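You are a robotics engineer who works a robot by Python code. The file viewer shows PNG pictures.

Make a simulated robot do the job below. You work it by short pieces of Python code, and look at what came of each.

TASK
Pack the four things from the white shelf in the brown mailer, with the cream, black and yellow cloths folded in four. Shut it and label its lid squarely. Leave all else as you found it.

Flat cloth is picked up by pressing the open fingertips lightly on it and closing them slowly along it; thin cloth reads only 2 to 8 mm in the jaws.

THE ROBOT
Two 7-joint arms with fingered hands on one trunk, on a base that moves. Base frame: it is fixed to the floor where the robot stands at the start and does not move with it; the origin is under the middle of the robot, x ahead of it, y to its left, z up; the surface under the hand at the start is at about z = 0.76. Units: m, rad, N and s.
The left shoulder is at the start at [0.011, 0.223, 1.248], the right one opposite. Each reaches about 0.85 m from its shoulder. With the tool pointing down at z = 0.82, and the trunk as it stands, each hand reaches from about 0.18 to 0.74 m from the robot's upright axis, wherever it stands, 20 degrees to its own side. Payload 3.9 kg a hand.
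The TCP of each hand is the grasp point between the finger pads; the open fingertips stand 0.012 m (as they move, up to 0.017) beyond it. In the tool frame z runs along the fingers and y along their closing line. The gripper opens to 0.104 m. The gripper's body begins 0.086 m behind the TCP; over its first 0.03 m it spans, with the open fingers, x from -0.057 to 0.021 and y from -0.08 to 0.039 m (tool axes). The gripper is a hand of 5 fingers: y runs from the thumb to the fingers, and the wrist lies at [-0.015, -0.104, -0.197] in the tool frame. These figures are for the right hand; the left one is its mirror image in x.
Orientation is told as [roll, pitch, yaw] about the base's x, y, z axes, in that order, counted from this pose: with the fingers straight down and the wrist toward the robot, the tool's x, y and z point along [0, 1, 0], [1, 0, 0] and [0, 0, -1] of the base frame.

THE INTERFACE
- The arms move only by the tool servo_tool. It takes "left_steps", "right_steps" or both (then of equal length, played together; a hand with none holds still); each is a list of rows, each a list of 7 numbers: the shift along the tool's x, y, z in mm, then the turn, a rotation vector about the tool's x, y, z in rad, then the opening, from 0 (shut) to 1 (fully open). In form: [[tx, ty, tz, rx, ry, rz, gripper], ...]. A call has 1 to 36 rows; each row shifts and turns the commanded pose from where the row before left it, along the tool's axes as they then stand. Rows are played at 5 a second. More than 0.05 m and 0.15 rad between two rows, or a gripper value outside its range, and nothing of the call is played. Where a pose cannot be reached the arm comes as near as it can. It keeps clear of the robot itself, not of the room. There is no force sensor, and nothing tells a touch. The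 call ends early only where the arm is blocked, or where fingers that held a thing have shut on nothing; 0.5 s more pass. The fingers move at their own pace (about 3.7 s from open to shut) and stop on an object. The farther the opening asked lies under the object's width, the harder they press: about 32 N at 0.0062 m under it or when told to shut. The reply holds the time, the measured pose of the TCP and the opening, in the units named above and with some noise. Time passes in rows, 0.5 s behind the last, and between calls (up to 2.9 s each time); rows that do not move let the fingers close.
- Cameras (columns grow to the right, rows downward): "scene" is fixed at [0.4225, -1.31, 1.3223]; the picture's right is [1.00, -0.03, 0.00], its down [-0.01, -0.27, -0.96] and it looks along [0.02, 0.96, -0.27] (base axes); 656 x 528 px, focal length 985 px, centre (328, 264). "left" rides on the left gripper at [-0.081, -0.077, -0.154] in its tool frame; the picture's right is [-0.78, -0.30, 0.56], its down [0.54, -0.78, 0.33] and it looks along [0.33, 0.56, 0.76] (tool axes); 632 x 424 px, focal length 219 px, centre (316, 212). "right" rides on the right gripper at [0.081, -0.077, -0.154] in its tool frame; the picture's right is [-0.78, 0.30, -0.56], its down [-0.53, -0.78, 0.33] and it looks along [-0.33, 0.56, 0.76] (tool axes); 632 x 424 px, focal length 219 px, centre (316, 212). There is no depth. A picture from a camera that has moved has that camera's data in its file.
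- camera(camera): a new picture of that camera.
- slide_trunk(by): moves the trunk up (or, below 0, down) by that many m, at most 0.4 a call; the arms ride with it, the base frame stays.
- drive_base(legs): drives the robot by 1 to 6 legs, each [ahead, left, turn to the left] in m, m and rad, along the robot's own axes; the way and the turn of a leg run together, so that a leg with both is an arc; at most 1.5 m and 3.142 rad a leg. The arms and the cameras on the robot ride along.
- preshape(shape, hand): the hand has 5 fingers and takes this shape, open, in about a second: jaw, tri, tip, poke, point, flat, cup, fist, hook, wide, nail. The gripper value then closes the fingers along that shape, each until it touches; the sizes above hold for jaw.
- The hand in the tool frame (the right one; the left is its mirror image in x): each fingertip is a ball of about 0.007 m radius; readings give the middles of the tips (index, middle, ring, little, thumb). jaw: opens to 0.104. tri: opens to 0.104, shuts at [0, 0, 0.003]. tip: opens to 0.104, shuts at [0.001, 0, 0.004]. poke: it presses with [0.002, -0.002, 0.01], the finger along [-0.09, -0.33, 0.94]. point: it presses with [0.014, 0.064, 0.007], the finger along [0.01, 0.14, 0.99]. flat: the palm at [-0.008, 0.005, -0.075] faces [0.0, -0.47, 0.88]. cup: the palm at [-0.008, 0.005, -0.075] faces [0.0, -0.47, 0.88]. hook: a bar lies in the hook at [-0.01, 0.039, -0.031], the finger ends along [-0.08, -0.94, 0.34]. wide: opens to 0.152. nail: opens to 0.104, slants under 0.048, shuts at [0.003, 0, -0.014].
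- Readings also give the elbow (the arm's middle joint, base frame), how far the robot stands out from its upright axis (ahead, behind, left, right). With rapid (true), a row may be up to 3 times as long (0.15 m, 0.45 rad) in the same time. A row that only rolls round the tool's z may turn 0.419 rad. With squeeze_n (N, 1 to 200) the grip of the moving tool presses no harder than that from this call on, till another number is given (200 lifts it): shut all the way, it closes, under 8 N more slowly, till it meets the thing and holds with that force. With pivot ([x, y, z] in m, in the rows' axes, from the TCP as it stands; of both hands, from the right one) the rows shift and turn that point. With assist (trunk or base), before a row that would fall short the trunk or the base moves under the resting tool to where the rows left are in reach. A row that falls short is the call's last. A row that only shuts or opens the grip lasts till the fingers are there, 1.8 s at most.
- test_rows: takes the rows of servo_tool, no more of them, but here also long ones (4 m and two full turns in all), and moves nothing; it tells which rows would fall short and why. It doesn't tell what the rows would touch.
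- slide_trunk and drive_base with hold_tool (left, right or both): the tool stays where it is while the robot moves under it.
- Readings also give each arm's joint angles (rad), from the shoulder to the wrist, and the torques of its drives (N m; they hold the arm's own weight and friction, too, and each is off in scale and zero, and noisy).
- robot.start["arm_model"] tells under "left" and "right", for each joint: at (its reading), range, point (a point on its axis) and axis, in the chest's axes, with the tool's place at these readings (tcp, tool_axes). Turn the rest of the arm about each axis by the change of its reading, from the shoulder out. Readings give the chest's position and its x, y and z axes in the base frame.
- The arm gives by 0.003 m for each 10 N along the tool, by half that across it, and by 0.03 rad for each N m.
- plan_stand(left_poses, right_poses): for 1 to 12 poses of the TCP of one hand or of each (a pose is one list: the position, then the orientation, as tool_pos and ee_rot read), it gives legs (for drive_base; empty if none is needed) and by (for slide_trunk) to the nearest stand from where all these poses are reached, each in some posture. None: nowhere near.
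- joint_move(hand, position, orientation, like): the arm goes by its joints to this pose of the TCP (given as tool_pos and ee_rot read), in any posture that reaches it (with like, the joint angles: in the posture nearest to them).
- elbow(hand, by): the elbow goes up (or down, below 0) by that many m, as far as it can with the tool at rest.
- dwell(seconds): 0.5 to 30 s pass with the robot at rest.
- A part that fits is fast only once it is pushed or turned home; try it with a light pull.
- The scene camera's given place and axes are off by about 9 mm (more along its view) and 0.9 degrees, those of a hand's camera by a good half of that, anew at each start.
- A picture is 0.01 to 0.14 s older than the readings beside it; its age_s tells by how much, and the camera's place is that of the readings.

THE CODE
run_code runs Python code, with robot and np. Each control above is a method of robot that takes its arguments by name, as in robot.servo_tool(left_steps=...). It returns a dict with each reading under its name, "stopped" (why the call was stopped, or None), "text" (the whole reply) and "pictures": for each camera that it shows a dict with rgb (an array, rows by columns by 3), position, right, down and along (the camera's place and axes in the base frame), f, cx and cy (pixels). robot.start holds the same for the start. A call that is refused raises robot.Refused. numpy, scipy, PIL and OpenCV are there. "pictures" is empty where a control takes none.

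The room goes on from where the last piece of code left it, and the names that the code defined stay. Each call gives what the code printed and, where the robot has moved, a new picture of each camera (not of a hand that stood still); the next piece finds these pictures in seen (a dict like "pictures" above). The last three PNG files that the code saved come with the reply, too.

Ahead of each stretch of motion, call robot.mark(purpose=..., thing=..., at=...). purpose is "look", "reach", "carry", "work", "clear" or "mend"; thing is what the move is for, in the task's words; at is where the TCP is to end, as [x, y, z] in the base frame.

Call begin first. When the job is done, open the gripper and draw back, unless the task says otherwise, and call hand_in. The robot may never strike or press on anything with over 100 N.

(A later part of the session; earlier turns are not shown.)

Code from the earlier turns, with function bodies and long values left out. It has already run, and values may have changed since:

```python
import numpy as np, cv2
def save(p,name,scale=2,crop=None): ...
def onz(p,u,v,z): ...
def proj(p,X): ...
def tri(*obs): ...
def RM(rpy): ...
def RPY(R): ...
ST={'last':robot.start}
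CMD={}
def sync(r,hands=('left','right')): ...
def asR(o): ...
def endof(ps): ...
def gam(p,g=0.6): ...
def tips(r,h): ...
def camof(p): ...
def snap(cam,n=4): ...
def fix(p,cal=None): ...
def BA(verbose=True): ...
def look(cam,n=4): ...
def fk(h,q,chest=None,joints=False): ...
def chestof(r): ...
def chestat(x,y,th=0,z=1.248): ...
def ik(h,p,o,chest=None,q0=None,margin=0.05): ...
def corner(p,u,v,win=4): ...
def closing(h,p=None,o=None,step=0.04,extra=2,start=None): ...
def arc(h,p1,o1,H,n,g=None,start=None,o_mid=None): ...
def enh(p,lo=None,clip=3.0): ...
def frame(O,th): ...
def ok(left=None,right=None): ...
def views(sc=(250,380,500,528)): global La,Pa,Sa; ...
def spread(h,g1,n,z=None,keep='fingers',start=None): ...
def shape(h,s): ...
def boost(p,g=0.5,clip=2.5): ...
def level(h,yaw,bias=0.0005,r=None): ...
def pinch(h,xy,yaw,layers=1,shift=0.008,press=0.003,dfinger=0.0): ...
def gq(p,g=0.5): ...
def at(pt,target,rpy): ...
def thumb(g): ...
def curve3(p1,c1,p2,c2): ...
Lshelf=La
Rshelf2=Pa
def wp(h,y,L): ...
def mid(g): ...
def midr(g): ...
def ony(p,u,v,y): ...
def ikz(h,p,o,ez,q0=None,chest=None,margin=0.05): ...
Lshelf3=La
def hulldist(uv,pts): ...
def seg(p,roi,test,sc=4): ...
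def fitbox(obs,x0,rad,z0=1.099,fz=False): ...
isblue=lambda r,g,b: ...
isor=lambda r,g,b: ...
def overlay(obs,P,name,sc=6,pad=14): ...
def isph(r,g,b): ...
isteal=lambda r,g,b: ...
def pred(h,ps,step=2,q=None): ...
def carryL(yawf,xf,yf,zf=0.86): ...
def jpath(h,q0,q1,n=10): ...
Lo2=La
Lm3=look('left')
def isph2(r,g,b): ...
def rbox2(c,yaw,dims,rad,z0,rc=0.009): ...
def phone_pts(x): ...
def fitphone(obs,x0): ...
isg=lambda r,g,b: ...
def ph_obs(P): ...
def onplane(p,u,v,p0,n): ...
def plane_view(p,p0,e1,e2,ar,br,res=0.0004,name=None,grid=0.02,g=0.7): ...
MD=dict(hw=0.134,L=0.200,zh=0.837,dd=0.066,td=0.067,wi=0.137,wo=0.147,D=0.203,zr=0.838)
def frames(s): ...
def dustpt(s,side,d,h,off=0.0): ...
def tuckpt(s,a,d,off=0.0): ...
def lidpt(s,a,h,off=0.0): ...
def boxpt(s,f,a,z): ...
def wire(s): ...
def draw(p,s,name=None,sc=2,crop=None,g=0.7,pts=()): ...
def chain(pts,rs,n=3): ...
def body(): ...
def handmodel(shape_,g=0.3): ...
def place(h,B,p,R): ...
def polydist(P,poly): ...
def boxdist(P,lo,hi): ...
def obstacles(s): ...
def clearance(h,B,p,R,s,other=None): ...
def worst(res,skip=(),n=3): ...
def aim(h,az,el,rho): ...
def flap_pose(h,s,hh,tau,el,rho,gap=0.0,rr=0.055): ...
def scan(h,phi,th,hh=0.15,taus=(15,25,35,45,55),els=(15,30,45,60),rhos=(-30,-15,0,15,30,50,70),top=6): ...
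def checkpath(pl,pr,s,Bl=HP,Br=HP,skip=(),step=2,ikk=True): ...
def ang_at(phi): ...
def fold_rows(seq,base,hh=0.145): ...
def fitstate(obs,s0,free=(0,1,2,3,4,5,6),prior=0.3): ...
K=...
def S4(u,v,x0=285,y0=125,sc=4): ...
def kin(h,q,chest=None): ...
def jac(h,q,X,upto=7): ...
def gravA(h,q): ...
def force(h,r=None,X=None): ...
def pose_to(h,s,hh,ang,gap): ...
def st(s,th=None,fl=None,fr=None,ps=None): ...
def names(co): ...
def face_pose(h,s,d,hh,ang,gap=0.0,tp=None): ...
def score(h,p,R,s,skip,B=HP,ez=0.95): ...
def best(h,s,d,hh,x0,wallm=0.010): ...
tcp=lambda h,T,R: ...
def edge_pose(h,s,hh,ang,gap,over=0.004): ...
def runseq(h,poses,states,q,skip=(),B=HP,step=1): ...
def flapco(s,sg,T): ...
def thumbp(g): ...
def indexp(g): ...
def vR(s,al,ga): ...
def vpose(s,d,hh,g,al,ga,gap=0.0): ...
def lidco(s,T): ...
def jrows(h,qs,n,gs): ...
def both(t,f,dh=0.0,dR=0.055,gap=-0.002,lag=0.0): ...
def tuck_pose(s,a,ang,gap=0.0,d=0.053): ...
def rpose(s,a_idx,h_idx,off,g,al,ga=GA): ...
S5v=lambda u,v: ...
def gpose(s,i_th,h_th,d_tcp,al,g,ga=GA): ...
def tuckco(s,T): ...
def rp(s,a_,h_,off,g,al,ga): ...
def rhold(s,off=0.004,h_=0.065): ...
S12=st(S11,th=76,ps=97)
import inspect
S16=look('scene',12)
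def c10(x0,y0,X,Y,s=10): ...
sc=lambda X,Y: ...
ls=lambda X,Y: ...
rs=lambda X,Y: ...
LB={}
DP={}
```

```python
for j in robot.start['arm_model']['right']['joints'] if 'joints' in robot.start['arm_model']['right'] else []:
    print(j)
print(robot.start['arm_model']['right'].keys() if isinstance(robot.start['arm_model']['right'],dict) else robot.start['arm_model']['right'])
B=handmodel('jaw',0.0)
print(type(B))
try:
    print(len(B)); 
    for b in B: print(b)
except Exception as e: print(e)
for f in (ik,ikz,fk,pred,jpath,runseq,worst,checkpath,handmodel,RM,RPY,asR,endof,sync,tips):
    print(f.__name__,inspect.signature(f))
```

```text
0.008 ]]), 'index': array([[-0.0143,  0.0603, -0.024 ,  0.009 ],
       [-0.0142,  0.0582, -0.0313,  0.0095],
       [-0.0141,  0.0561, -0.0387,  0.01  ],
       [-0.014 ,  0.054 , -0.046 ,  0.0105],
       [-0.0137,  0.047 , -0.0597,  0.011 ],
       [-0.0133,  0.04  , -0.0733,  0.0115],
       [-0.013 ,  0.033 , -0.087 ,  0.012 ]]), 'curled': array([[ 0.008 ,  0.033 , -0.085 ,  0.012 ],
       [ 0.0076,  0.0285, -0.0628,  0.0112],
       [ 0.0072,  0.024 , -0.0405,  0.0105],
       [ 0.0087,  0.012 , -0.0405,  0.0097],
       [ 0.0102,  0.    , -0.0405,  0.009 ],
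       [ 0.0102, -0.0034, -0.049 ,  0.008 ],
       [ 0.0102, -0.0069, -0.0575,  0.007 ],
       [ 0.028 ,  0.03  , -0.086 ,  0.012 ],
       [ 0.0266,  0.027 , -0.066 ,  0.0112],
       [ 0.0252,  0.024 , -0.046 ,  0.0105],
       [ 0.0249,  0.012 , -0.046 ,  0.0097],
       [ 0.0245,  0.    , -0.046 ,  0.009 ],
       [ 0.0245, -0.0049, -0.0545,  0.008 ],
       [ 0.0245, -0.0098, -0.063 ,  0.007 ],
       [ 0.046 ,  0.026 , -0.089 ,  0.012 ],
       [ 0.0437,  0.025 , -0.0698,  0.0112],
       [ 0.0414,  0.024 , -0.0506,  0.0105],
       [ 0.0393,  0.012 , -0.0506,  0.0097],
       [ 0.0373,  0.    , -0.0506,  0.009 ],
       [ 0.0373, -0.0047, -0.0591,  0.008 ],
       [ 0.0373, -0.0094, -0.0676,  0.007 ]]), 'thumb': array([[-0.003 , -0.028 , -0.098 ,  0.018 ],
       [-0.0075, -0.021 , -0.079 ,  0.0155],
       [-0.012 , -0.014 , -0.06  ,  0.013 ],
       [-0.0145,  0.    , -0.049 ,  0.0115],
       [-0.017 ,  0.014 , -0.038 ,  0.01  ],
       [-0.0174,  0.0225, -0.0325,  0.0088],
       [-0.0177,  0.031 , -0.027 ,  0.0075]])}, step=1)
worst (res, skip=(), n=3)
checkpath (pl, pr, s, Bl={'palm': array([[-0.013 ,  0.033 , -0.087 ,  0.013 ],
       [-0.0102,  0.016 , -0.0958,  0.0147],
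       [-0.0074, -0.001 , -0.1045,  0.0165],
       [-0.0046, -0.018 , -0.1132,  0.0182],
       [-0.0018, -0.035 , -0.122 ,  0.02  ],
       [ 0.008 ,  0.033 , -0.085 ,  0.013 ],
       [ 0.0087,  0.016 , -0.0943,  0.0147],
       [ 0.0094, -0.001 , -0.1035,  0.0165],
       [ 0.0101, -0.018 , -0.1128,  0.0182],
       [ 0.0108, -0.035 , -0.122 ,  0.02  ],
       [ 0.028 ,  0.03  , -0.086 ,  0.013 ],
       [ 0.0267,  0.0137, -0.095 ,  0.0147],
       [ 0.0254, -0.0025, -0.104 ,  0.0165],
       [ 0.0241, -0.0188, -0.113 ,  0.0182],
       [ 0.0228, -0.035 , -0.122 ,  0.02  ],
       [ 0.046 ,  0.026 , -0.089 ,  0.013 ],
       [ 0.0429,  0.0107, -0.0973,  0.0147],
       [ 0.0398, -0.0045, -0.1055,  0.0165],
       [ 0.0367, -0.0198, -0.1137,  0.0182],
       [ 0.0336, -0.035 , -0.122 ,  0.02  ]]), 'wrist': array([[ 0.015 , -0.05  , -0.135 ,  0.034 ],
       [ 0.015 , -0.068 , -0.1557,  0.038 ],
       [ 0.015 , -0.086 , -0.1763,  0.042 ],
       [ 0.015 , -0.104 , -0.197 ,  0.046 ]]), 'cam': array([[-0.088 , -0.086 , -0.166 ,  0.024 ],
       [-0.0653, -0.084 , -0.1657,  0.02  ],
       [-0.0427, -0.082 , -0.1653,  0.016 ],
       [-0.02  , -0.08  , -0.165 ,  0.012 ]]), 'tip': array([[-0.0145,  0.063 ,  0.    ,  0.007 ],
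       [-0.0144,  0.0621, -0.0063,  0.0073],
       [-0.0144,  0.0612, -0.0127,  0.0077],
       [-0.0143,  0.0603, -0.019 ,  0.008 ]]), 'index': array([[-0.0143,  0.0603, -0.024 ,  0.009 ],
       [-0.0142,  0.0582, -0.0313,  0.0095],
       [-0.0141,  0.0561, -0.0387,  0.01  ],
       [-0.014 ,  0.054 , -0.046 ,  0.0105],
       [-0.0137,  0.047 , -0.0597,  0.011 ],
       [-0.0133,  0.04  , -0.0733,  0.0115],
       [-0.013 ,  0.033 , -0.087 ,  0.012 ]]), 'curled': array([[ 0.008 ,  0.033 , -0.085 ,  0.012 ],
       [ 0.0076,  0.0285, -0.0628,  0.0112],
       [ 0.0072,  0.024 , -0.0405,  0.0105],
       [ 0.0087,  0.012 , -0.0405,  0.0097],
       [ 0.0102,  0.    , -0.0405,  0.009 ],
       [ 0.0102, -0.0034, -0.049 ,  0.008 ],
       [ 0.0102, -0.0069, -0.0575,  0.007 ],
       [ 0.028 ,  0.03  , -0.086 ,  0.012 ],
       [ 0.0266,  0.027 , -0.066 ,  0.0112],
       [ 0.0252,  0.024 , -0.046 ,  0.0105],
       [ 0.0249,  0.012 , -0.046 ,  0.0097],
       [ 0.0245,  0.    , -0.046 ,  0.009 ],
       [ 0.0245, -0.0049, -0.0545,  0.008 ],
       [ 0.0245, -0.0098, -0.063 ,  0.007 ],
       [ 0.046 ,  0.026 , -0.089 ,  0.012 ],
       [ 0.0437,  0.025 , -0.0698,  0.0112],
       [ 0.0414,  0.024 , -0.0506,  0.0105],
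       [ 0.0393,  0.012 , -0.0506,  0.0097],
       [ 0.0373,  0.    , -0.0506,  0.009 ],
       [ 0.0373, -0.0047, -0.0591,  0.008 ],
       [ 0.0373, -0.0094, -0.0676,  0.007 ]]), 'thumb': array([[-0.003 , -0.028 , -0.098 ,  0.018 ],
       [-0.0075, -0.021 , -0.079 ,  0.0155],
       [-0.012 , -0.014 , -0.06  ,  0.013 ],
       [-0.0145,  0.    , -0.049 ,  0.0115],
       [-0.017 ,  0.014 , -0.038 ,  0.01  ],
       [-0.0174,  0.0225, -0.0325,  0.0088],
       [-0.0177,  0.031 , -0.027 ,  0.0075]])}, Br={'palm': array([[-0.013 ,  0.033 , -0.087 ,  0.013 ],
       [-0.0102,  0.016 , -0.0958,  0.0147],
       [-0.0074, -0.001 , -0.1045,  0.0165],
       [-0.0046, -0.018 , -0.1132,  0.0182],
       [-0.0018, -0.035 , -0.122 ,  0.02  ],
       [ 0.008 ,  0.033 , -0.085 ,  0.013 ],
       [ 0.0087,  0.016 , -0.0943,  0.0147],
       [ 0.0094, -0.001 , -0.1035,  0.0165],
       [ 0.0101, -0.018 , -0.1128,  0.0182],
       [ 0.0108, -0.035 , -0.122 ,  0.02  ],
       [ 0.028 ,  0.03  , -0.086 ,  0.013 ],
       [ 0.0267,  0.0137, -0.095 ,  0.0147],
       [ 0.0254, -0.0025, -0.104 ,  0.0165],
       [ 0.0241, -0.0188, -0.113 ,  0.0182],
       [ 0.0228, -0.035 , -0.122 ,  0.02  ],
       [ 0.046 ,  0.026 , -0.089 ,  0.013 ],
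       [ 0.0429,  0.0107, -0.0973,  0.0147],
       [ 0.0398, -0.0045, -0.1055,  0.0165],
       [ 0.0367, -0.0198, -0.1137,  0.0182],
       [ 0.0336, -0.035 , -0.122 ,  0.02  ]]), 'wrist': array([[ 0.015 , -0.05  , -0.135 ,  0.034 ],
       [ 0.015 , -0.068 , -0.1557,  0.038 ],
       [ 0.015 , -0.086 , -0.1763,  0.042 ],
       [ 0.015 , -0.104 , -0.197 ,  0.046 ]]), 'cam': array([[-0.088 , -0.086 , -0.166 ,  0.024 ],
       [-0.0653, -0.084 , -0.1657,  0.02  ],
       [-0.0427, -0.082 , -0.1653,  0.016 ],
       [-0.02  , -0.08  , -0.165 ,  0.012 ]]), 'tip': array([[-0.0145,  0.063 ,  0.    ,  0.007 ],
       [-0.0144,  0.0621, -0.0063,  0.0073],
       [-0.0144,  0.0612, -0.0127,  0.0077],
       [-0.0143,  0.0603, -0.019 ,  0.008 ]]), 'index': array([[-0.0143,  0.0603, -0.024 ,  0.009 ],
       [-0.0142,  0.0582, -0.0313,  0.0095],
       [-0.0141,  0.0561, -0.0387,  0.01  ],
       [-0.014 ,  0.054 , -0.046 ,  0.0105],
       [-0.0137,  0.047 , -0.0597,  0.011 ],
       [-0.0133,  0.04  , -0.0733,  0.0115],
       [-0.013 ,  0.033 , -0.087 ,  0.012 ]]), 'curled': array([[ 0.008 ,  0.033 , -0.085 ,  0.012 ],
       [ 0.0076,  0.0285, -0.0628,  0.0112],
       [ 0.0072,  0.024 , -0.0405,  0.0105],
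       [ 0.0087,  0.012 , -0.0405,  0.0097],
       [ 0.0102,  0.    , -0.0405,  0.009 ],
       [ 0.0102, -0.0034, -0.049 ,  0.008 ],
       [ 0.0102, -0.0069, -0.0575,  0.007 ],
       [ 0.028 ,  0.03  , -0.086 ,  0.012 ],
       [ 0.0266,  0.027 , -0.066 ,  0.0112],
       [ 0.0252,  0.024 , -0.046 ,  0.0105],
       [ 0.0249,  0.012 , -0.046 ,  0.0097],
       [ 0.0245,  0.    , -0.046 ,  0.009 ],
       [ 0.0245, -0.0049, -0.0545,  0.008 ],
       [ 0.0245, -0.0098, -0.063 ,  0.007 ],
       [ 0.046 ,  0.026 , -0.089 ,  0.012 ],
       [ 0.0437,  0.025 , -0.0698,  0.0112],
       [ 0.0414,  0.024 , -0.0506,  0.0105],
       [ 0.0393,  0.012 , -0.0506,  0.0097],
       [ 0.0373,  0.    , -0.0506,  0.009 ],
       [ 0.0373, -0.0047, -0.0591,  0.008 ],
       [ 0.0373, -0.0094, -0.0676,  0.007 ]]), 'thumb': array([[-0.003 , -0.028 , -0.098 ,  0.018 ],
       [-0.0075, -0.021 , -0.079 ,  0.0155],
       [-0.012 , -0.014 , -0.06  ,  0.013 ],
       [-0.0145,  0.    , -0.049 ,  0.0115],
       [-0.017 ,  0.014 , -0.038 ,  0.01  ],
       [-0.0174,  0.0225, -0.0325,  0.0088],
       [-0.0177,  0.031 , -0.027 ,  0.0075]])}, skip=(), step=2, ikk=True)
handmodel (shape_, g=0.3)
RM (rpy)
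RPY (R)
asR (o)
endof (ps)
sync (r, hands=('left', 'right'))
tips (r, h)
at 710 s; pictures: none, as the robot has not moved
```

```python
am=robot.start['arm_model']['right']
print([ (k, v if k!='joints' else None) for k,v in am.items()] if isinstance(am,dict) else am)
try:
    for j in am['joints']: print(j)
except Exception as e: print(e)
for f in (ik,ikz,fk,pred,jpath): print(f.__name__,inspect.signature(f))
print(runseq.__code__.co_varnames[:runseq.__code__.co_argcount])
B=handmodel('jaw',0.0)
for k,v in B.items(): print(k, np.round(v*1000).astype(int).tolist())
r=ST['last']
print(ik('right',CMD['right']['p'],CMD['right']['R'],np.array(r['right_joint angles'])))
print(clearance('right',B,CMD['right']['p'],CMD['right']['R'],st(S12,th=90,ps=90)))
```

```text
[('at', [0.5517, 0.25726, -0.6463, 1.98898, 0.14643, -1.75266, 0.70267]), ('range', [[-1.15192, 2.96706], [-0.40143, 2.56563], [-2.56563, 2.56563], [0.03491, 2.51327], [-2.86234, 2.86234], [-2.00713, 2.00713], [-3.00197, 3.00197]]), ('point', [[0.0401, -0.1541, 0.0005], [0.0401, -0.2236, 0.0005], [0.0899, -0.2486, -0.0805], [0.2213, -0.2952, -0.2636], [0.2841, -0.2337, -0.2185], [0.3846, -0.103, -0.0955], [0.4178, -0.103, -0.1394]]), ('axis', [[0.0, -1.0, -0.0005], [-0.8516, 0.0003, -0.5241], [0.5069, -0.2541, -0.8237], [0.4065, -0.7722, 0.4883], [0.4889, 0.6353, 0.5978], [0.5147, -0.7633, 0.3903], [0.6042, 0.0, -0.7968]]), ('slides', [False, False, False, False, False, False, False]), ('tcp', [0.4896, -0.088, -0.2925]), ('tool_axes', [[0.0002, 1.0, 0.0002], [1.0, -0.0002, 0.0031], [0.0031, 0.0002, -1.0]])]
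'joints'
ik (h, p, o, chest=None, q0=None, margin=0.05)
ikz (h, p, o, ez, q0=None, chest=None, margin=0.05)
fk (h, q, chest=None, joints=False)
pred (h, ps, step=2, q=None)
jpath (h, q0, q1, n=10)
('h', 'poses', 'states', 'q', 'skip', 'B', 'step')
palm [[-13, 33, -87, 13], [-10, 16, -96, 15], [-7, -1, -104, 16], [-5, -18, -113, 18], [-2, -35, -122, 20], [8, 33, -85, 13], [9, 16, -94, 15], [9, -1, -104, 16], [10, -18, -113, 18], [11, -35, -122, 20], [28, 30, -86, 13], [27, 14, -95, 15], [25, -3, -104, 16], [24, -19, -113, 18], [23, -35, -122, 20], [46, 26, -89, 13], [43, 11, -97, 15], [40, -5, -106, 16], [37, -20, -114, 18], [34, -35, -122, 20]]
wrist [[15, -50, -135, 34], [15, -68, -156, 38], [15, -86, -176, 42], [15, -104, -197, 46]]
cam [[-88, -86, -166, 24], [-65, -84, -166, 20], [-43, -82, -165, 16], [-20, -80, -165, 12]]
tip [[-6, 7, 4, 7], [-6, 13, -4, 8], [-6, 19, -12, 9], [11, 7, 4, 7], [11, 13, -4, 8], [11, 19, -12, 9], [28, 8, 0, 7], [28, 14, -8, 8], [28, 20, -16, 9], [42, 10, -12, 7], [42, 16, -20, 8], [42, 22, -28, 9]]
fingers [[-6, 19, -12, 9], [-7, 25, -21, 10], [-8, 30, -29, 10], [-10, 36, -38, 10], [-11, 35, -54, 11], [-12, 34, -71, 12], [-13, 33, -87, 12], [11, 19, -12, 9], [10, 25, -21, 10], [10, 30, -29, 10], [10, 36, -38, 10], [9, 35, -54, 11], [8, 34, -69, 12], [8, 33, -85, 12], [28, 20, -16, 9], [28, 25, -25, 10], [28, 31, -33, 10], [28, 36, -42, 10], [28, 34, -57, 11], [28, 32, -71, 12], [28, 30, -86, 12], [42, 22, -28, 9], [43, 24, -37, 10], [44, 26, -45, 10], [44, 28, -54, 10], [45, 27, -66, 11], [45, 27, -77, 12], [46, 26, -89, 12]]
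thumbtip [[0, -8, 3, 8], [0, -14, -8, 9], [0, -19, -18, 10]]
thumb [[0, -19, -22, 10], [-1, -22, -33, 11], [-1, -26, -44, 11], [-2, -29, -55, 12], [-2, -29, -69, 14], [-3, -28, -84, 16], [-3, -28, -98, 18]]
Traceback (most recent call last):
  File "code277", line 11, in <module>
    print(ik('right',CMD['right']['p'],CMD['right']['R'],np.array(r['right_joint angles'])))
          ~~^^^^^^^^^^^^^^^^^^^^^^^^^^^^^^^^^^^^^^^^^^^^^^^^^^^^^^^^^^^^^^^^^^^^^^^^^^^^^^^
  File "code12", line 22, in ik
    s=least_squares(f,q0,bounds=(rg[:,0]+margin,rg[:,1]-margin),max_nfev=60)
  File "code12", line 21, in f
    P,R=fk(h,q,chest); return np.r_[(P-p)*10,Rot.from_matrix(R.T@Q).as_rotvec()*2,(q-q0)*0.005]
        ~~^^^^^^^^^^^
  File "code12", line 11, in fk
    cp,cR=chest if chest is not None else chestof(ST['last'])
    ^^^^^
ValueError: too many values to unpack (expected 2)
at 710 s; pictures: none, as the robot has not moved
```

```python
from scipy.spatial.transform import Rotation as Rot
Rz=lambda a:Rot.from_rotvec([0,0,a]).as_matrix()
Ry=lambda a:Rot.from_rotvec([0,a,0]).as_matrix()
Rx=lambda a:Rot.from_rotvec([a,0,0]).as_matrix()
LF0=np.array([0.690,-0.063,0.834]); LY0=-0.058
def Gsup(psi,tilt=0):
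    z=np.array([np.cos(psi),np.sin(psi),0]); y=np.array([0,0,-1.]); x=np.cross(y,z)
    return Ry(tilt)@np.c_[x,y,z]
qr=np.array(ST['last']['right_joint angles'])
print(ik('right',CMD['right']['p'],CMD['right']['R'],q0=qr))
SC=st(S12,th=90,ps=90)
print(clearance('right',B,CMD['right']['p'],CMD['right']['R'],SC))
ch=chestof(ST['last']); print(ch)
rng=np.random.default_rng(0)
rg=np.array(am['range'])
def allik(h,p,R,chest=None,n=12):
    rg=np.array(robot.start['arm_model'][h]['range'])
    sols=[]
    for i in range(n):
        q0=rg[:,0]+(rg[:,1]-rg[:,0])*(0.15+0.7*rng.random(7))
        s=ik(h,p,R,chest=chest,q0=q0)
        sols.append(s)
    return sols
for psi in (30,45,60):
    R=Rz(LY0)@Gsup(np.radians(psi))
    p=LF0+Rz(LY0)@np.array([0.010,-0.018,0])
    print('psi',psi, worst(clearance('right',handmodel('jaw',0.25),p,R,SC)))
    for s in allik('right',p,R,n=8): print('   ',s)
```

```text
07192123576021418), ('palm', 'sideR2'): np.float64(0.07029238420119949), ('palm', 'back'): np.float64(0.08573665841799052), ('palm', 'wall'): np.float64(0.39820151862308606), ('palm', 'table'): np.float64(0.13446444812673733), ('palm', 'shelf'): np.float64(0.1800918075185843), ('palm', 'disp'): np.float64(0.135706076092621), ('wrist', 'lid'): np.float64(0.10742621821372716), ('wrist', 'dL'): np.float64(0.36090982547212264), ('wrist', 'dR'): np.float64(0.10698294167576658), ('wrist', 'tuck'): np.float64(0.13877561648057157), ('wrist', 'front'): np.float64(0.1293317354143404), ('wrist', 'sideL'): np.float64(0.3639485560951831), ('wrist', 'sideL2'): np.float64(0.37080203062278866), ('wrist', 'sideR'): np.float64(0.10487862172494891), ('wrist', 'sideR2'): np.float64(0.09925891924366834), ('wrist', 'back'): np.float64(0.13784398723683633), ('wrist', 'wall'): np.float64(0.47700614360602156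), ('wrist', 'table'): np.float64(0.12449589782732065), ('wrist', 'shelf'): np.float64(0.18307743498763046), ('wrist', 'disp'): np.float64(0.17560610076754146), ('cam', 'lid'): np.float64(0.1247143549081067), ('cam', 'dL'): np.float64(0.3729960690680315), ('cam', 'dR'): np.float64(0.12555122469943653), ('cam', 'tuck'): np.float64(0.12855689921900496), ('cam', 'front'): np.float64(0.11642513383952457), ('cam', 'sideL'): np.float64(0.37539033558931684), ('cam', 'sideL2'): np.float64(0.38219235917685107), ('cam', 'sideR'): np.float64(0.12193900745403355), ('cam', 'sideR2'): np.float64(0.11667686997806329), ('cam', 'back'): np.float64(0.21107338365065795), ('cam', 'wall'): np.float64(0.5000110741371355), ('cam', 'table'): np.float64(0.14656730112439523), ('cam', 'shelf'): np.float64(0.241777677570168), ('cam', 'disp'): np.float64(0.2508600434450384), ('tip', 'lid'): np.float64(-0.00709508198254565), ('tip', 'dL'): np.float64(0.25620220282136064), ('tip', 'dR'): np.float64(-0.005060500991829229), ('tip', 'tuck'): np.float64(0.11438559858936712), ('tip', 'front'): np.float64(0.11639220827213634), ('tip', 'sideL'): np.float64(0.25922434257997945), ('tip', 'sideL2'): np.float64(0.2662146755988916), ('tip', 'sideR'): np.float64(-0.007590334100068151), ('tip', 'sideR2'): np.float64(-0.006327519298539643), ('tip', 'back'): np.float64(0.032271318852877644), ('tip', 'wall'): np.float64(0.37735474642260236), ('tip', 'table'): np.float64(0.06320950691453864), ('tip', 'shelf'): np.float64(0.2309133631590188), ('tip', 'disp'): np.float64(0.1160415075898825), ('fingers', 'lid'): np.float64(0.001815493791842955), ('fingers', 'dL'): np.float64(0.255881610333236), ('fingers', 'dR'): np.float64(0.0027664888001988626), ('fingers', 'tuck'): np.float64(0.11487575710084284), ('fingers', 'front'):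 np.float64(0.11691622753323998), ('fingers', 'sideL'): np.float64(0.2589147221473114), ('fingers', 'sideL2'): np.float64(0.2658859874699103), ('fingers', 'sideR'): np.float64(0.003110588071811146), ('fingers', 'sideR2'): np.float64(0.004977254680782845), ('fingers', 'back'): np.float64(0.036496815990695264), ('fingers', 'wall'): np.float64(0.37437700613495073), ('fingers', 'table'): np.float64(0.08110532752483803), ('fingers', 'shelf'): np.float64(0.1810918075185843), ('fingers', 'disp'): np.float64(0.1160415075898825), ('thumbtip', 'lid'): np.float64(0.010431439818606692), ('thumbtip', 'dL'): np.float64(0.2730850032247259), ('thumbtip', 'dR'): np.float64(0.0011592359513387675), ('thumbtip', 'tuck'): np.float64(0.10801845040416864), ('thumbtip', 'front'): np.float64(0.10629023656166263), ('thumbtip', 'sideL'): np.float64(0.2760850032247259), ('thumbtip', 'sideL2'): np.float64(0.2830850032247259), ('thumbtip', 'sideR'): np.float64(-0.0009149967752740862), ('thumbtip', 'sideR2'): np.float64(-0.007914996775274062), ('thumbtip', 'back'): np.float64(0.07154092977679241), ('thumbtip', 'wall'): np.float64(0.39474884946437877), ('thumbtip', 'table'): np.float64(0.056194644642637744), ('thumbtip', 'shelf'): np.float64(0.27764224502693485), ('thumbtip', 'disp'): np.float64(0.16010811084846427), ('thumb', 'lid'): np.float64(0.021682660642186567), ('thumb', 'dL'): np.float64(0.29118308127504544), ('thumb', 'dR'): np.float64(0.020248743337222826), ('thumb', 'tuck'): np.float64(0.106252385755687), ('thumb', 'front'): np.float64(0.10187035625708385), ('thumb', 'sideL'): np.float64(0.29418703145682207), ('thumb', 'sideL2'): np.float64(0.3011867618206886), ('thumb', 'sideR'): np.float64(0.0173030977762568), ('thumb', 'sideR2'): np.float64(0.010344189719114796), ('thumb', 'back'): np.float64(0.08056018850771947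), ('thumb', 'wall'): np.float64(0.4138391407259215), ('thumb', 'table'): np.float64(0.06921358914665433), ('thumb', 'shelf'): np.float64(0.2270372884611519), ('thumb', 'disp'): np.float64(0.16448560129537693)}
(array([ 0.0277, -0.2062,  1.2469]), array([[ 1.    , -0.0076,  0.0042],
       [ 0.0076,  1.    ,  0.0016],
       [-0.0042, -0.0016,  1.    ]]))
psi 30 fingers-sideR2 -11 fingers-back -10 fingers-sideR -4
    (array([ 1.2034, -0.2192, -2.2715,  0.6764,  0.3606, -0.3801, -1.3785]), 0.0, 0.0, array([ 0.359 , -0.3413,  1.1205]))
    (array([ 1.1456, -0.18  , -2.0772,  0.6768, -2.8123,  0.4058,  1.577 ]), 0.1, 0.001, array([ 0.3551, -0.3517,  1.1058]))
    (array([ 0.6439, -0.3409, -0.4363,  0.6763, -0.1432, -0.4704, -2.952 ]), 0.0, 0.0, array([ 0.2657, -0.3108,  1.0128]))
    (array([ 1.1486, -0.1816, -2.0873,  0.677 , -2.8123,  0.4047,  1.5881]), 0.0, 0.0, array([ 0.3553, -0.3513,  1.1065]))
    (array([ 1.1476, -0.181 , -2.0837,  0.6769, -2.8123,  0.4051,  1.5841]), 0.0, 0.001, array([ 0.3552, -0.3514,  1.1062]))
    (array([ 1.1464, -0.1804, -2.0798,  0.6768, -2.8123,  0.4055,  1.5798]), 0.0, 0.001, array([ 0.3551, -0.3516,  1.106 ]))
    (array([ 1.147 , -0.1807, -2.0818,  0.6769, -2.8123,  0.4053,  1.582 ]), 0.0, 0.001, array([ 0.3552, -0.3515,  1.1061]))
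    (array([ 0.9092, -0.1412, -1.3932,  0.6763,  0.1524, -0.4687, -2.1563]), 0.0, 0.0, array([ 0.324 , -0.3622,  1.0516]))
psi 45 fingers-back 2 fingers-sideR2 4 tip-disp 7
    (array([ 1.1837, -0.1149, -2.1518,  0.6652,  0.3629, -0.0982, -1.6907]), 0.0, 0.0, array([ 0.3639, -0.3733,  1.1139]))
    (array([ 1.246 , -0.1669, -2.3891,  0.6651,  2.8123,  0.0964,  2.3905]), 0.0, 0.0, array([ 0.3678, -0.3595,  1.13  ]))
    (array([ 0.9248, -0.067 , -1.3548,  0.6657, -2.3218,  0.2958,  0.1662]), 0.0, 0.0, array([ 0.3309, -0.3864,  1.0538]))
    (array([ 0.9933, -0.0591, -1.559 ,  0.6657, -2.298 ,  0.2406,  0.3556]), 0.0, 0.0, array([ 0.3415, -0.3883,  1.0687]))
    (array([ 0.8332, -0.1014, -1.066 ,  0.6659, -2.399 ,  0.3708, -0.0627]), 0.0, 0.0, array([ 0.3146, -0.3773,  1.0356]))
    (array([2.9171, 2.5156, 2.4949, 2.0079, 2.8123, 0.2524, 0.6098]), 346.3, 0.323, array([ 0.0246, -0.6122,  0.9786]))
    (array([ 0.8285, -0.1041, -1.05  ,  0.6656, -2.4033,  0.3746, -0.0755]), 0.0, 0.0, array([ 0.3137, -0.3766,  1.0348]))
    (array([ 1.0323, -0.3514,  2.5156,  0.0849,  1.8127,  0.3805, -1.5858]), 21.0, 0.091, array([ 0.3272, -0.326 ,  1.0727]))
psi 60 tip-disp 7 fingers-back 12 tip-back 12
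    (array([ 0.8264, -0.3258,  0.0741,  0.4062,  0.6425, -0.6944,  1.873 ]), 0.0, 0.0, array([ 0.31  , -0.3244,  1.0505]))
    (array([ 1.0824, -0.1162, -1.8286,  0.4081, -0.4992,  0.3424, -1.318 ]), 0.0, 0.0, array([ 0.3513, -0.3704,  1.0902]))
    (array([ 1.0632, -0.112 , -1.7318,  0.4084, -0.6476,  0.3538, -1.2652]), 0.0, 0.0, array([ 0.3494, -0.3714,  1.0863]))
    (array([ 1.0398, -0.1097, -1.6168,  0.4081, -0.814 ,  0.3708, -1.2125]), 0.0, 0.0, array([ 0.3468, -0.3719,  1.0817]))
    (array([ 0.8506, -0.2149, -0.5014,  0.4081, -2.0238,  0.6004, -1.1374]), 0.1, 0.0, array([ 0.3186, -0.3486,  1.0499]))
    (array([ 1.0222, -0.341 ,  1.3558,  0.0849, -0.3425, -0.595 ,  1.5866]), 4.7, 0.013, array([ 0.3393, -0.3365,  1.0856]))
    (array([ 0.8418, -0.2346, -0.3945,  0.4059,  1.027 , -0.6201,  1.9826]), 0.1, 0.0, array([ 0.3166, -0.3442,  1.0491]))
    (array([ 1.0369, -0.3416,  1.7022,  0.0849, -0.6644, -0.5878,  1.563 ]), 4.7, 0.013, array([ 0.3382, -0.3366,  1.0836]))
at 710 s; pictures: none, as the robot has not moved
```

```python
Lc0=look('left',10); Rc0=look('right',10)
save(gam(Lc0,0.7),'a.png',5,crop=(210,80,460,360))
save(gam(Rc0,0.7),'b.png',4,crop=(90,50,390,320))
save(gam(S16,0.7),'c.png',7,crop=(280,285,480,440))
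print({k:(v if not callable(v) else 'fn') for k,v in K.items()}.keys())
print(MD)
```

```text
dict_keys(['dLo', 'dRo', 'dLi', 'dRi', 'cL', 'cR', 'hL', 'hR', 'FRb', 'BRb', 'FRt', 'BRt', 'FLt', 'tR'])
{'hw': 0.134, 'L': 0.2, 'zh': 0.837, 'dd': 0.066, 'td': 0.069, 'wi': 0.137, 'wo': 0.146, 'D': 0.2045, 'zr': 0.838}
at 710 s; pictures: a.png, b.png, c.png
```

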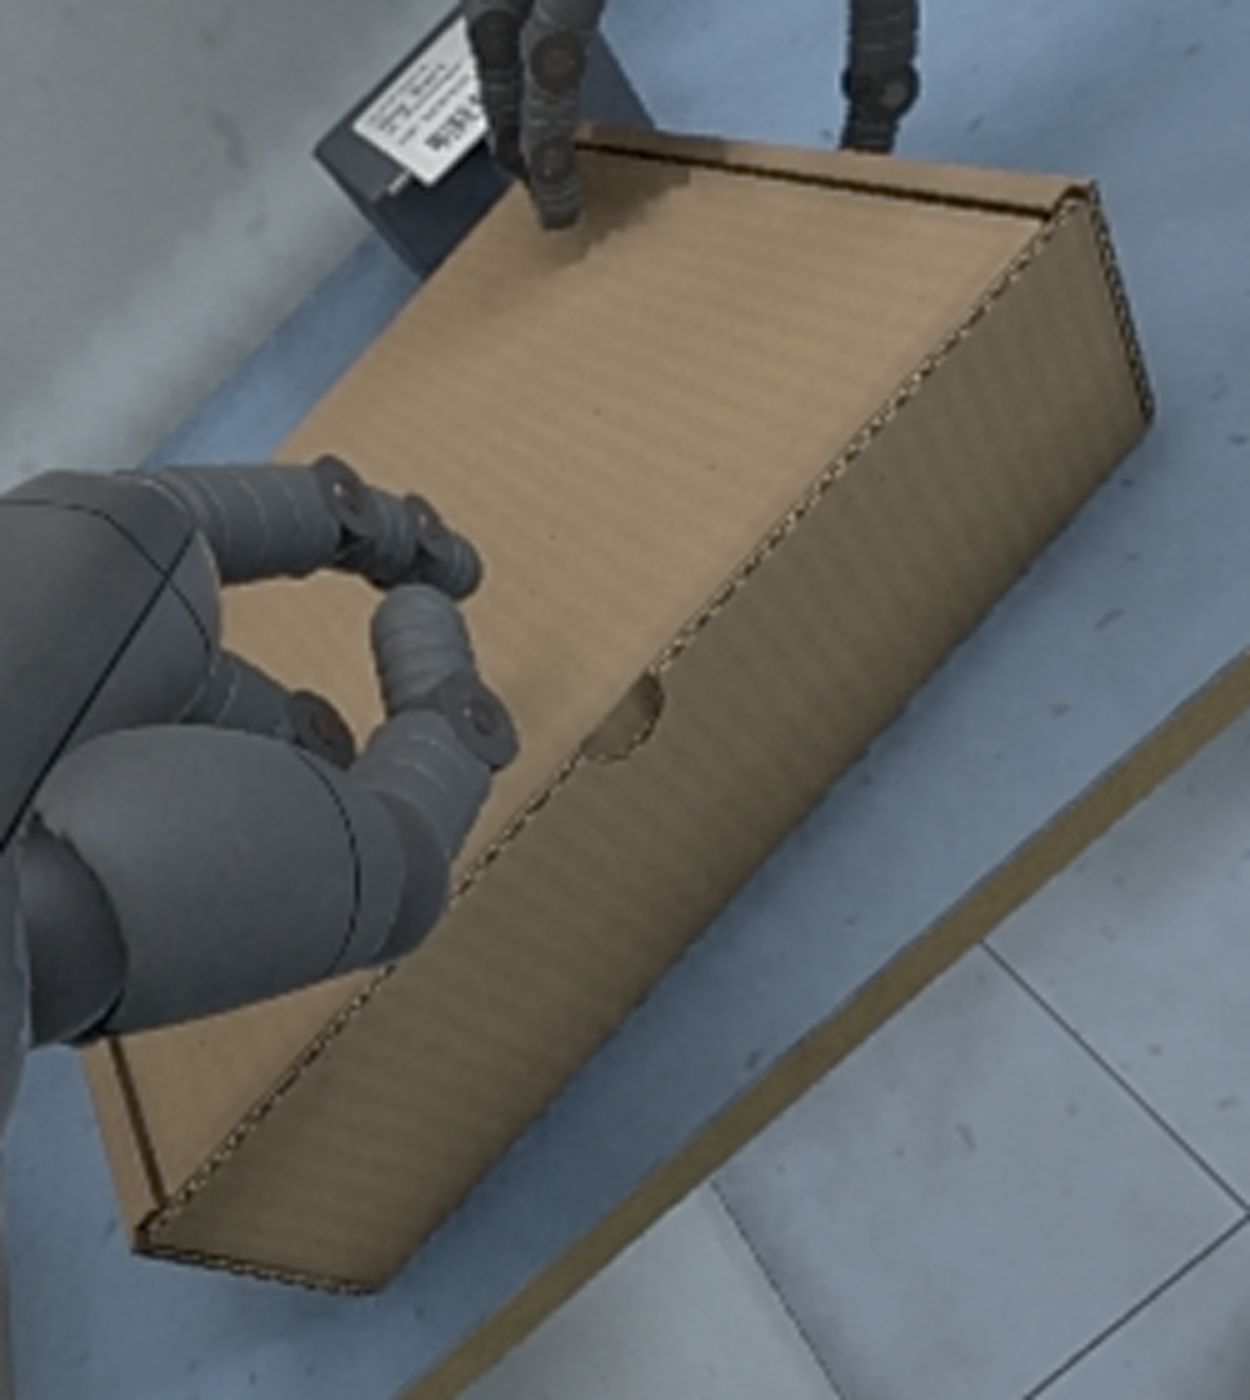

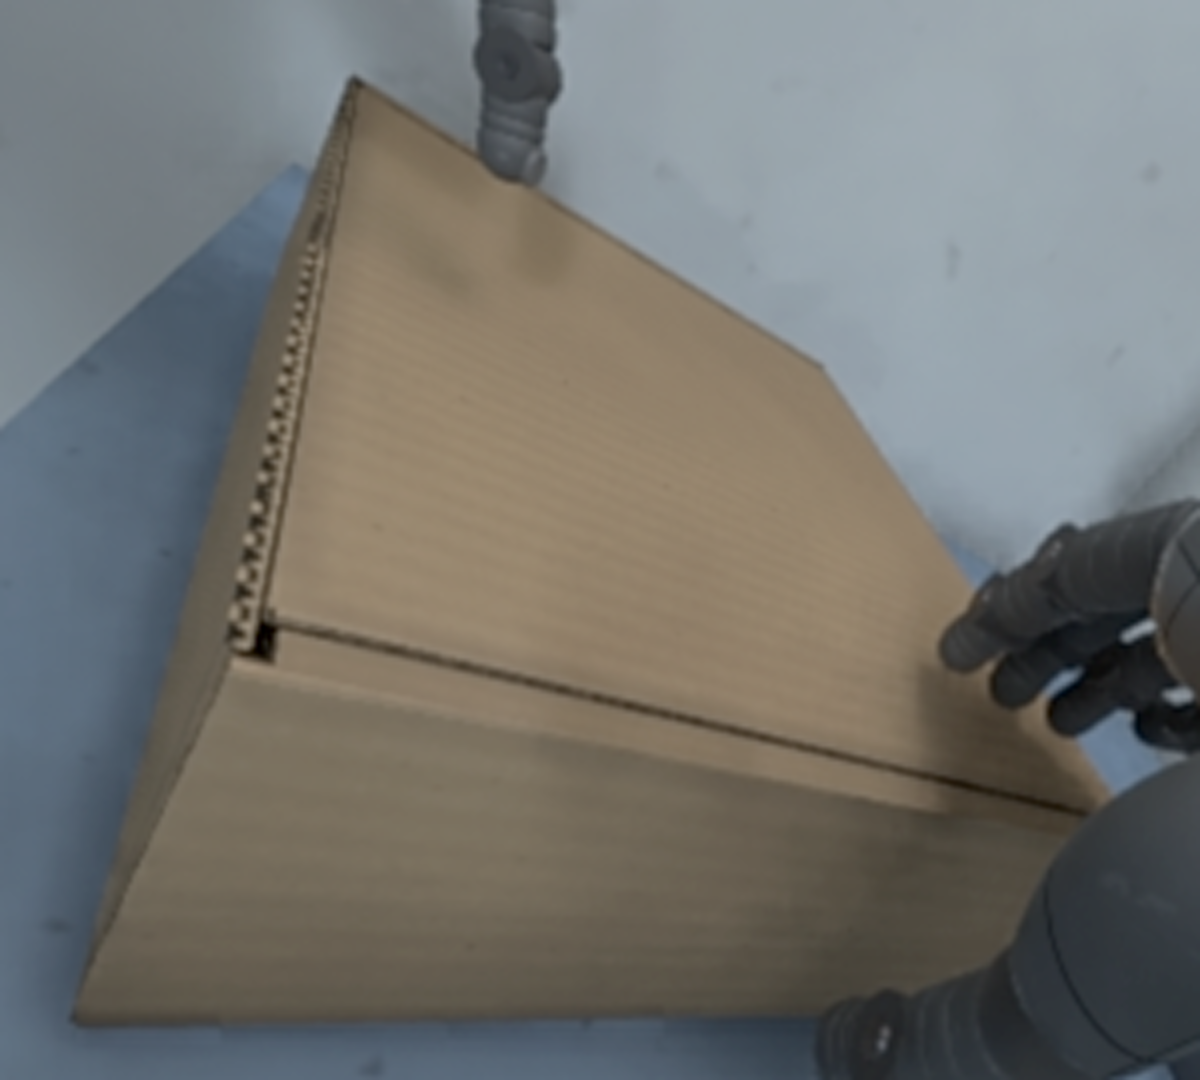

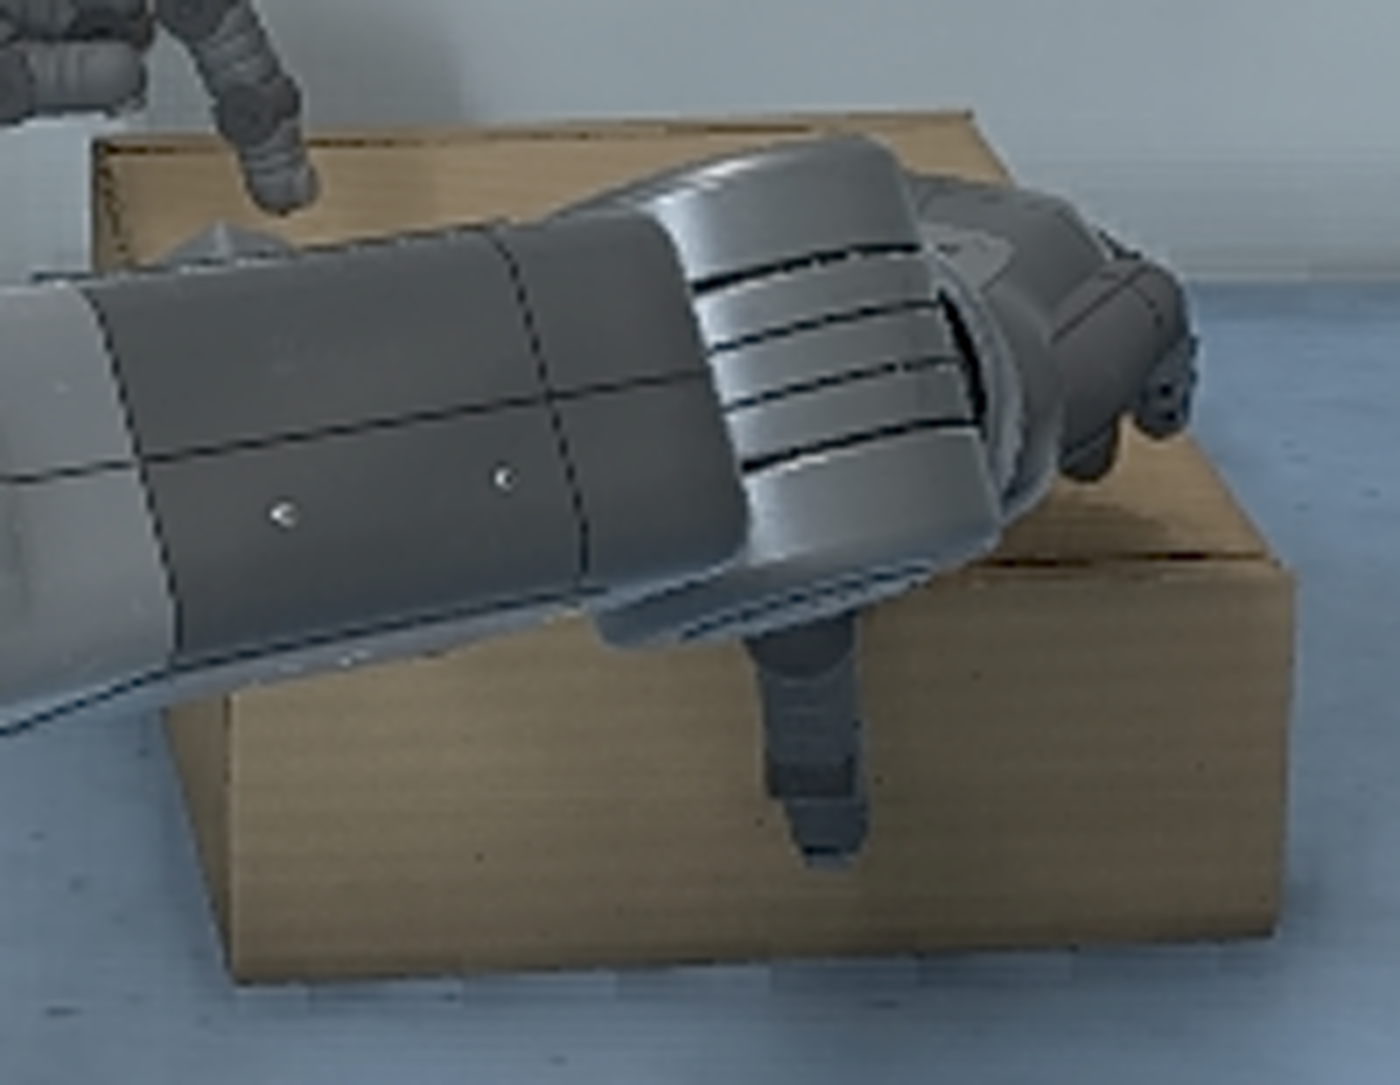

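```python
from scipy.optimize import least_squares
def bcorner(b,name):
    cx,cy,yw,D_,W_,zt=b
    sx=-1 if name[0]=='F' else 1; sy=1 if name[1]=='L' else -1; z=zt if name[2]=='t' else 0.760
    v=Rz(yw)@np.array([sx*D_/2,sy*W_/2,0]); return np.array([cx+v[0],cy+v[1],z])
l5=lambda X,Y:(Lc0,210+X/5,80+Y/5); r4=lambda X,Y:(Rc0,90+X/4,50+Y/4); s7=lambda X,Y:(S16,280+X/7,285+Y/7)
obsB=[('FRt',l5(1095,180)),('FRb',l5(1156,415)),('FLt',l5(132,1250)),('FLb',l5(378,1295)),
('FRt',r4(230,660)),('FRb',r4(70,1023)),('FLt',r4(354,73)),('BLt',r4(822,364)),
('FRb',s7(235,985)),('BRb',s7(1277,937)),('BRt',s7(1296,572)),('BLt',s7(970,110)),('FLt',s7(90,138))]
def fitbox(obs,b0):
    f=lambda b:np.concatenate([np.array(proj(o[0],bcorner(b,n)))-o[1:] for n,o in obs])
    s=least_squares(f,b0); return s.x,s.fun.reshape(-1,2)
BX,res=fitbox(obsB,[0.517,0.07,0.1,0.207,0.292,0.838]); print(BX,np.degrees(BX[2])); print(np.round(res,1).tolist())
for n in ('FRt','BRt','FLt','BLt'): print(n,bcorner(BX,n))
for cam_ in (Lc0,Rc0,S16):
    ob=[o for o in obsB if o[1][0] is cam_]
    f=lambda x:np.concatenate([np.array(proj(o[0],bcorner(list(x)+list(BX[3:]),n)))-o[1:] for n,o in ob])
    print(least_squares(f,BX[:3]).x)
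```

```text
[0.5155 0.0702 0.1033 0.2054 0.2941 0.8365] 5.917972447144352
[[-1.5, -0.1], [0.1, 1.3], [-0.1, -0.5], [-0.4, 0.2], [0.3, 0.6], [-0.9, 0.3], [-0.6, -0.4], [0.3, -0.5], [-0.1, 0.3], [0.2, -0.0], [-0.2, -0.2], [0.0, 0.3], [0.5, 0.4]]
FRt [ 0.4285 -0.0867  0.8365]
BRt [ 0.6328 -0.0655  0.8365]
FLt [0.3982 0.2059 0.8365]
BLt [0.6025 0.227  0.8365]
[0.515  0.0696 0.1043]
[0.5158 0.0703 0.1014]
[0.5154 0.0706 0.1044]
at 710 s; pictures: none, as the robot has not moved
```

```python
SC=np.array(SC,float)
hc=np.array([BX[0],BX[1],0])+Rz(BX[2])@np.array([BX[3]/2-0.002,0,0])
SC[0],SC[1],SC[2]=hc[0],hc[1],BX[2]
print(SC)
LIDZ=0.8365
def pickpose(psi,s=0.011,t=-0.024,back=0):
    R=Rz(LY0)@Gsup(psi); p=LF0+Rz(LY0)@np.array([s,t,0])-back*R[:,2]
    return p,R
def laypose(psi,th,s=0.011,t=-0.024,up=0):
    RL=Rz(BX[2])@Ry(th)
    far=np.array([BX[0],BX[1],LIDZ+up])+Rz(BX[2])@np.array([0.0575,0,0])
    return far+RL@np.array([-(0.115-s),t,0]), RL@Gsup(psi)
for psi in (40,45,50,55):
    ps_=np.radians(psi)
    p,R=pickpose(ps_)
    print('psi',psi,'pick',p,worst(clearance('right',handmodel('jaw',0.2),p,R,SC)))
    for ez in (1.03,1.06,1.09):
        print('    ',ikz('right',p,R,ez,q0=np.array([0.99,-0.06,-1.56,0.666,0.84,-0.24,-2.79])))
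    for th in (25,):
        p,R=laypose(ps_,np.radians(th))
        print('  lay',th,p,worst(clearance('right',handmodel('jaw',0.1),p,R,SC)))
        for ez in (1.0,1.03,1.06,1.09):
            print('    ',ikz('right',p,R,ez,q0=np.array([0.99,-0.06,-1.56,1.2,0.84,-0.5,-2.79])))
```

```text
[0.6156 0.0806 0.1033 1.5708 1.5708 1.5033 1.5708]
psi 40 pick [ 0.6996 -0.0876  0.834 ] fingers-back 4 fingers-sideR2 5 tip-disp 7
     (array([ 0.8097, -0.1015, -1.0577,  0.7106,  0.4702, -0.3991, -2.9089]), 0.0, 0.0, array([ 0.3096, -0.3774,  1.03  ]))
     (array([ 0.9567, -0.0561, -1.483 ,  0.7106,  0.5095, -0.3194, -2.4902]), 0.0, 0.0, array([ 0.3358, -0.3895,  1.06  ]))
     (array([ 1.0865, -0.0682, -1.8442,  0.7107,  0.4471, -0.2532, -2.045 ]), 0.0, 0.0, array([ 0.3541, -0.386 ,  1.09  ]))
  lay 25 [0.4814 0.0425 0.8805] fingers-lid 4 tip-lid 12 fingers-tuck 16
     (array([ 0.6668, -0.1612, -1.1361,  1.3555,  0.5086, -1.1337, -2.613 ]), 0.0, 0.0, array([ 0.2727, -0.3578,  1.    ]))
     (array([ 0.8238, -0.1068, -1.3341,  1.3555,  0.6381, -1.037 , -2.444 ]), 0.0, 0.0, array([ 0.3088, -0.3737,  1.03  ]))
     (array([ 0.9548, -0.0863, -1.4966,  1.3555,  0.7326, -0.9467, -2.3123]), 0.0, 0.0, array([ 0.3341, -0.3796,  1.06  ]))
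     (array([ 1.0729, -0.0862, -1.6426,  1.3556,  0.8092, -0.858 , -2.1962]), 0.0, 0.0, array([ 0.353 , -0.3795,  1.09  ]))
psi 45 pick [ 0.6996 -0.0876  0.834 ] tip-disp 6 fingers-back 8 fingers-sideR2 9
     (array([ 0.8887, -0.0473, -1.2771,  0.7121,  0.7159, -0.3263, -2.952 ]), 2.1, 0.014, array([ 0.3253, -0.3932,  1.0452]))
     (array([ 0.9557, -0.0426, -1.4485,  0.6852,  0.838 , -0.272 , -2.8944]), 0.0, 0.0, array([ 0.3364, -0.3939,  1.06  ]))
     (array([ 1.0867, -0.0516, -1.8298,  0.6852,  0.7786, -0.1669, -2.4413]), 0.0, 0.0, array([ 0.3548, -0.3914,  1.09  ]))
  lay 25 [0.4814 0.0425 0.8805] fingers-lid 3 tip-lid 12 fingers-tuck 16
     (array([ 0.6736, -0.1315, -1.124 ,  1.3524,  0.6072, -1.0869, -2.7264]), 0.0, 0.0, array([ 0.2758, -0.3674,  1.    ]))
     (array([ 0.8275, -0.0761, -1.3249,  1.3524,  0.7313, -0.9777, -2.566 ]), 0.0, 0.0, array([ 0.3109, -0.3837,  1.03  ]))
     (array([ 0.9573, -0.0548, -1.4912,  1.3524,  0.8219, -0.8782, -2.4397]), 0.0, 0.0, array([ 0.3359, -0.3899,  1.06  ]))
     (array([ 1.0751, -0.0543, -1.6413,  1.3525,  0.8949, -0.782 , -2.3273]), 0.0, 0.0, array([ 0.3546, -0.3899,  1.09  ]))
psi 50 pick [ 0.6996 -0.0876  0.834 ] tip-disp 6 fingers-back 12 tip-back 12
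     (array([ 0.9723, -0.0124, -1.5094,  0.7207,  0.9171, -0.2404, -2.952 ]), 5.6, 0.043, array([ 0.3396, -0.4037,  1.063 ]))
     (array([ 1.0312, -0.0204, -1.6614,  0.6954,  1.0712, -0.1863, -2.952 ]), 3.7, 0.029, array([ 0.3483, -0.401 ,  1.0767]))
     (array([ 1.1081, -0.0427, -1.8844,  0.6708,  1.2956, -0.1064, -2.952 ]), 2.0, 0.015, array([ 0.358 , -0.3945,  1.095 ]))
  lay 25 [0.4814 0.0425 0.8805] fingers-lid 2 tip-lid 11 fingers-tuck 17
     (array([ 0.6773, -0.1095, -1.105 ,  1.3378,  0.7105, -1.05  , -2.8567]), 0.0, 0.0, array([ 0.2779, -0.3746,  1.    ]))
     (array([ 0.8294, -0.052 , -1.3119,  1.3379,  0.837 , -0.9275, -2.7069]), 0.0, 0.0, array([ 0.3123, -0.3916,  1.03  ]))
     (array([ 0.9587, -0.0294, -1.4837,  1.3379,  0.9305, -0.8179, -2.5898]), 0.0, 0.0, array([ 0.337 , -0.3982,  1.06  ]))
     (array([ 1.0764, -0.0282, -1.6391,  1.3379,  1.007 , -0.7131, -2.486 ]), 0.0, 0.0, array([ 0.3557, -0.3984,  1.09  ]))
psi 55 pick [ 0.6996 -0.0876  0.834 ] tip-disp 6 fingers-disp 14 fingers-back 15
     (array([ 1.0407,  0.0045, -1.6987,  0.7357,  1.0632, -0.1607, -2.952 ]), 9.8, 0.083, array([ 0.35  , -0.4092,  1.0784]))
     (array([ 1.0936, -0.0093, -1.8387,  0.7204,  1.202 , -0.1098, -2.952 ]), 8.7, 0.072, array([ 0.357 , -0.4052,  1.0912]))
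     (array([ 1.1524, -0.0318, -2.0064,  0.7103,  1.3683, -0.0487, -2.952 ]), 8.0, 0.063, array([ 0.3639, -0.3989,  1.1058]))
  lay 25 [0.4814 0.0425 0.8805] fingers-lid 1 tip-lid 11 palm-lid 14
     (array([ 0.7167, -0.075 , -1.1395,  1.3177,  0.8464, -0.9904, -2.952 ]), 0.6, 0.006, array([ 0.2881, -0.3855,  1.0068]))
     (array([ 0.83  , -0.0349, -1.2951,  1.3117,  0.9551, -0.8904, -2.8664]), 0.0, 0.0, array([ 0.3131, -0.3973,  1.03  ]))
     (array([ 0.9592, -0.0105, -1.4742,  1.3118,  1.0599, -0.7703, -2.7638]), 0.0, 0.0, array([ 0.3376, -0.4044,  1.06  ]))
     (array([ 1.0771, -0.0087, -1.6364,  1.3118,  1.1498, -0.6565, -2.6764]), 0.0, 0.0, array([ 0.3563, -0.4047,  1.09  ]))
at 710 s; pictures: none, as the robot has not moved
```

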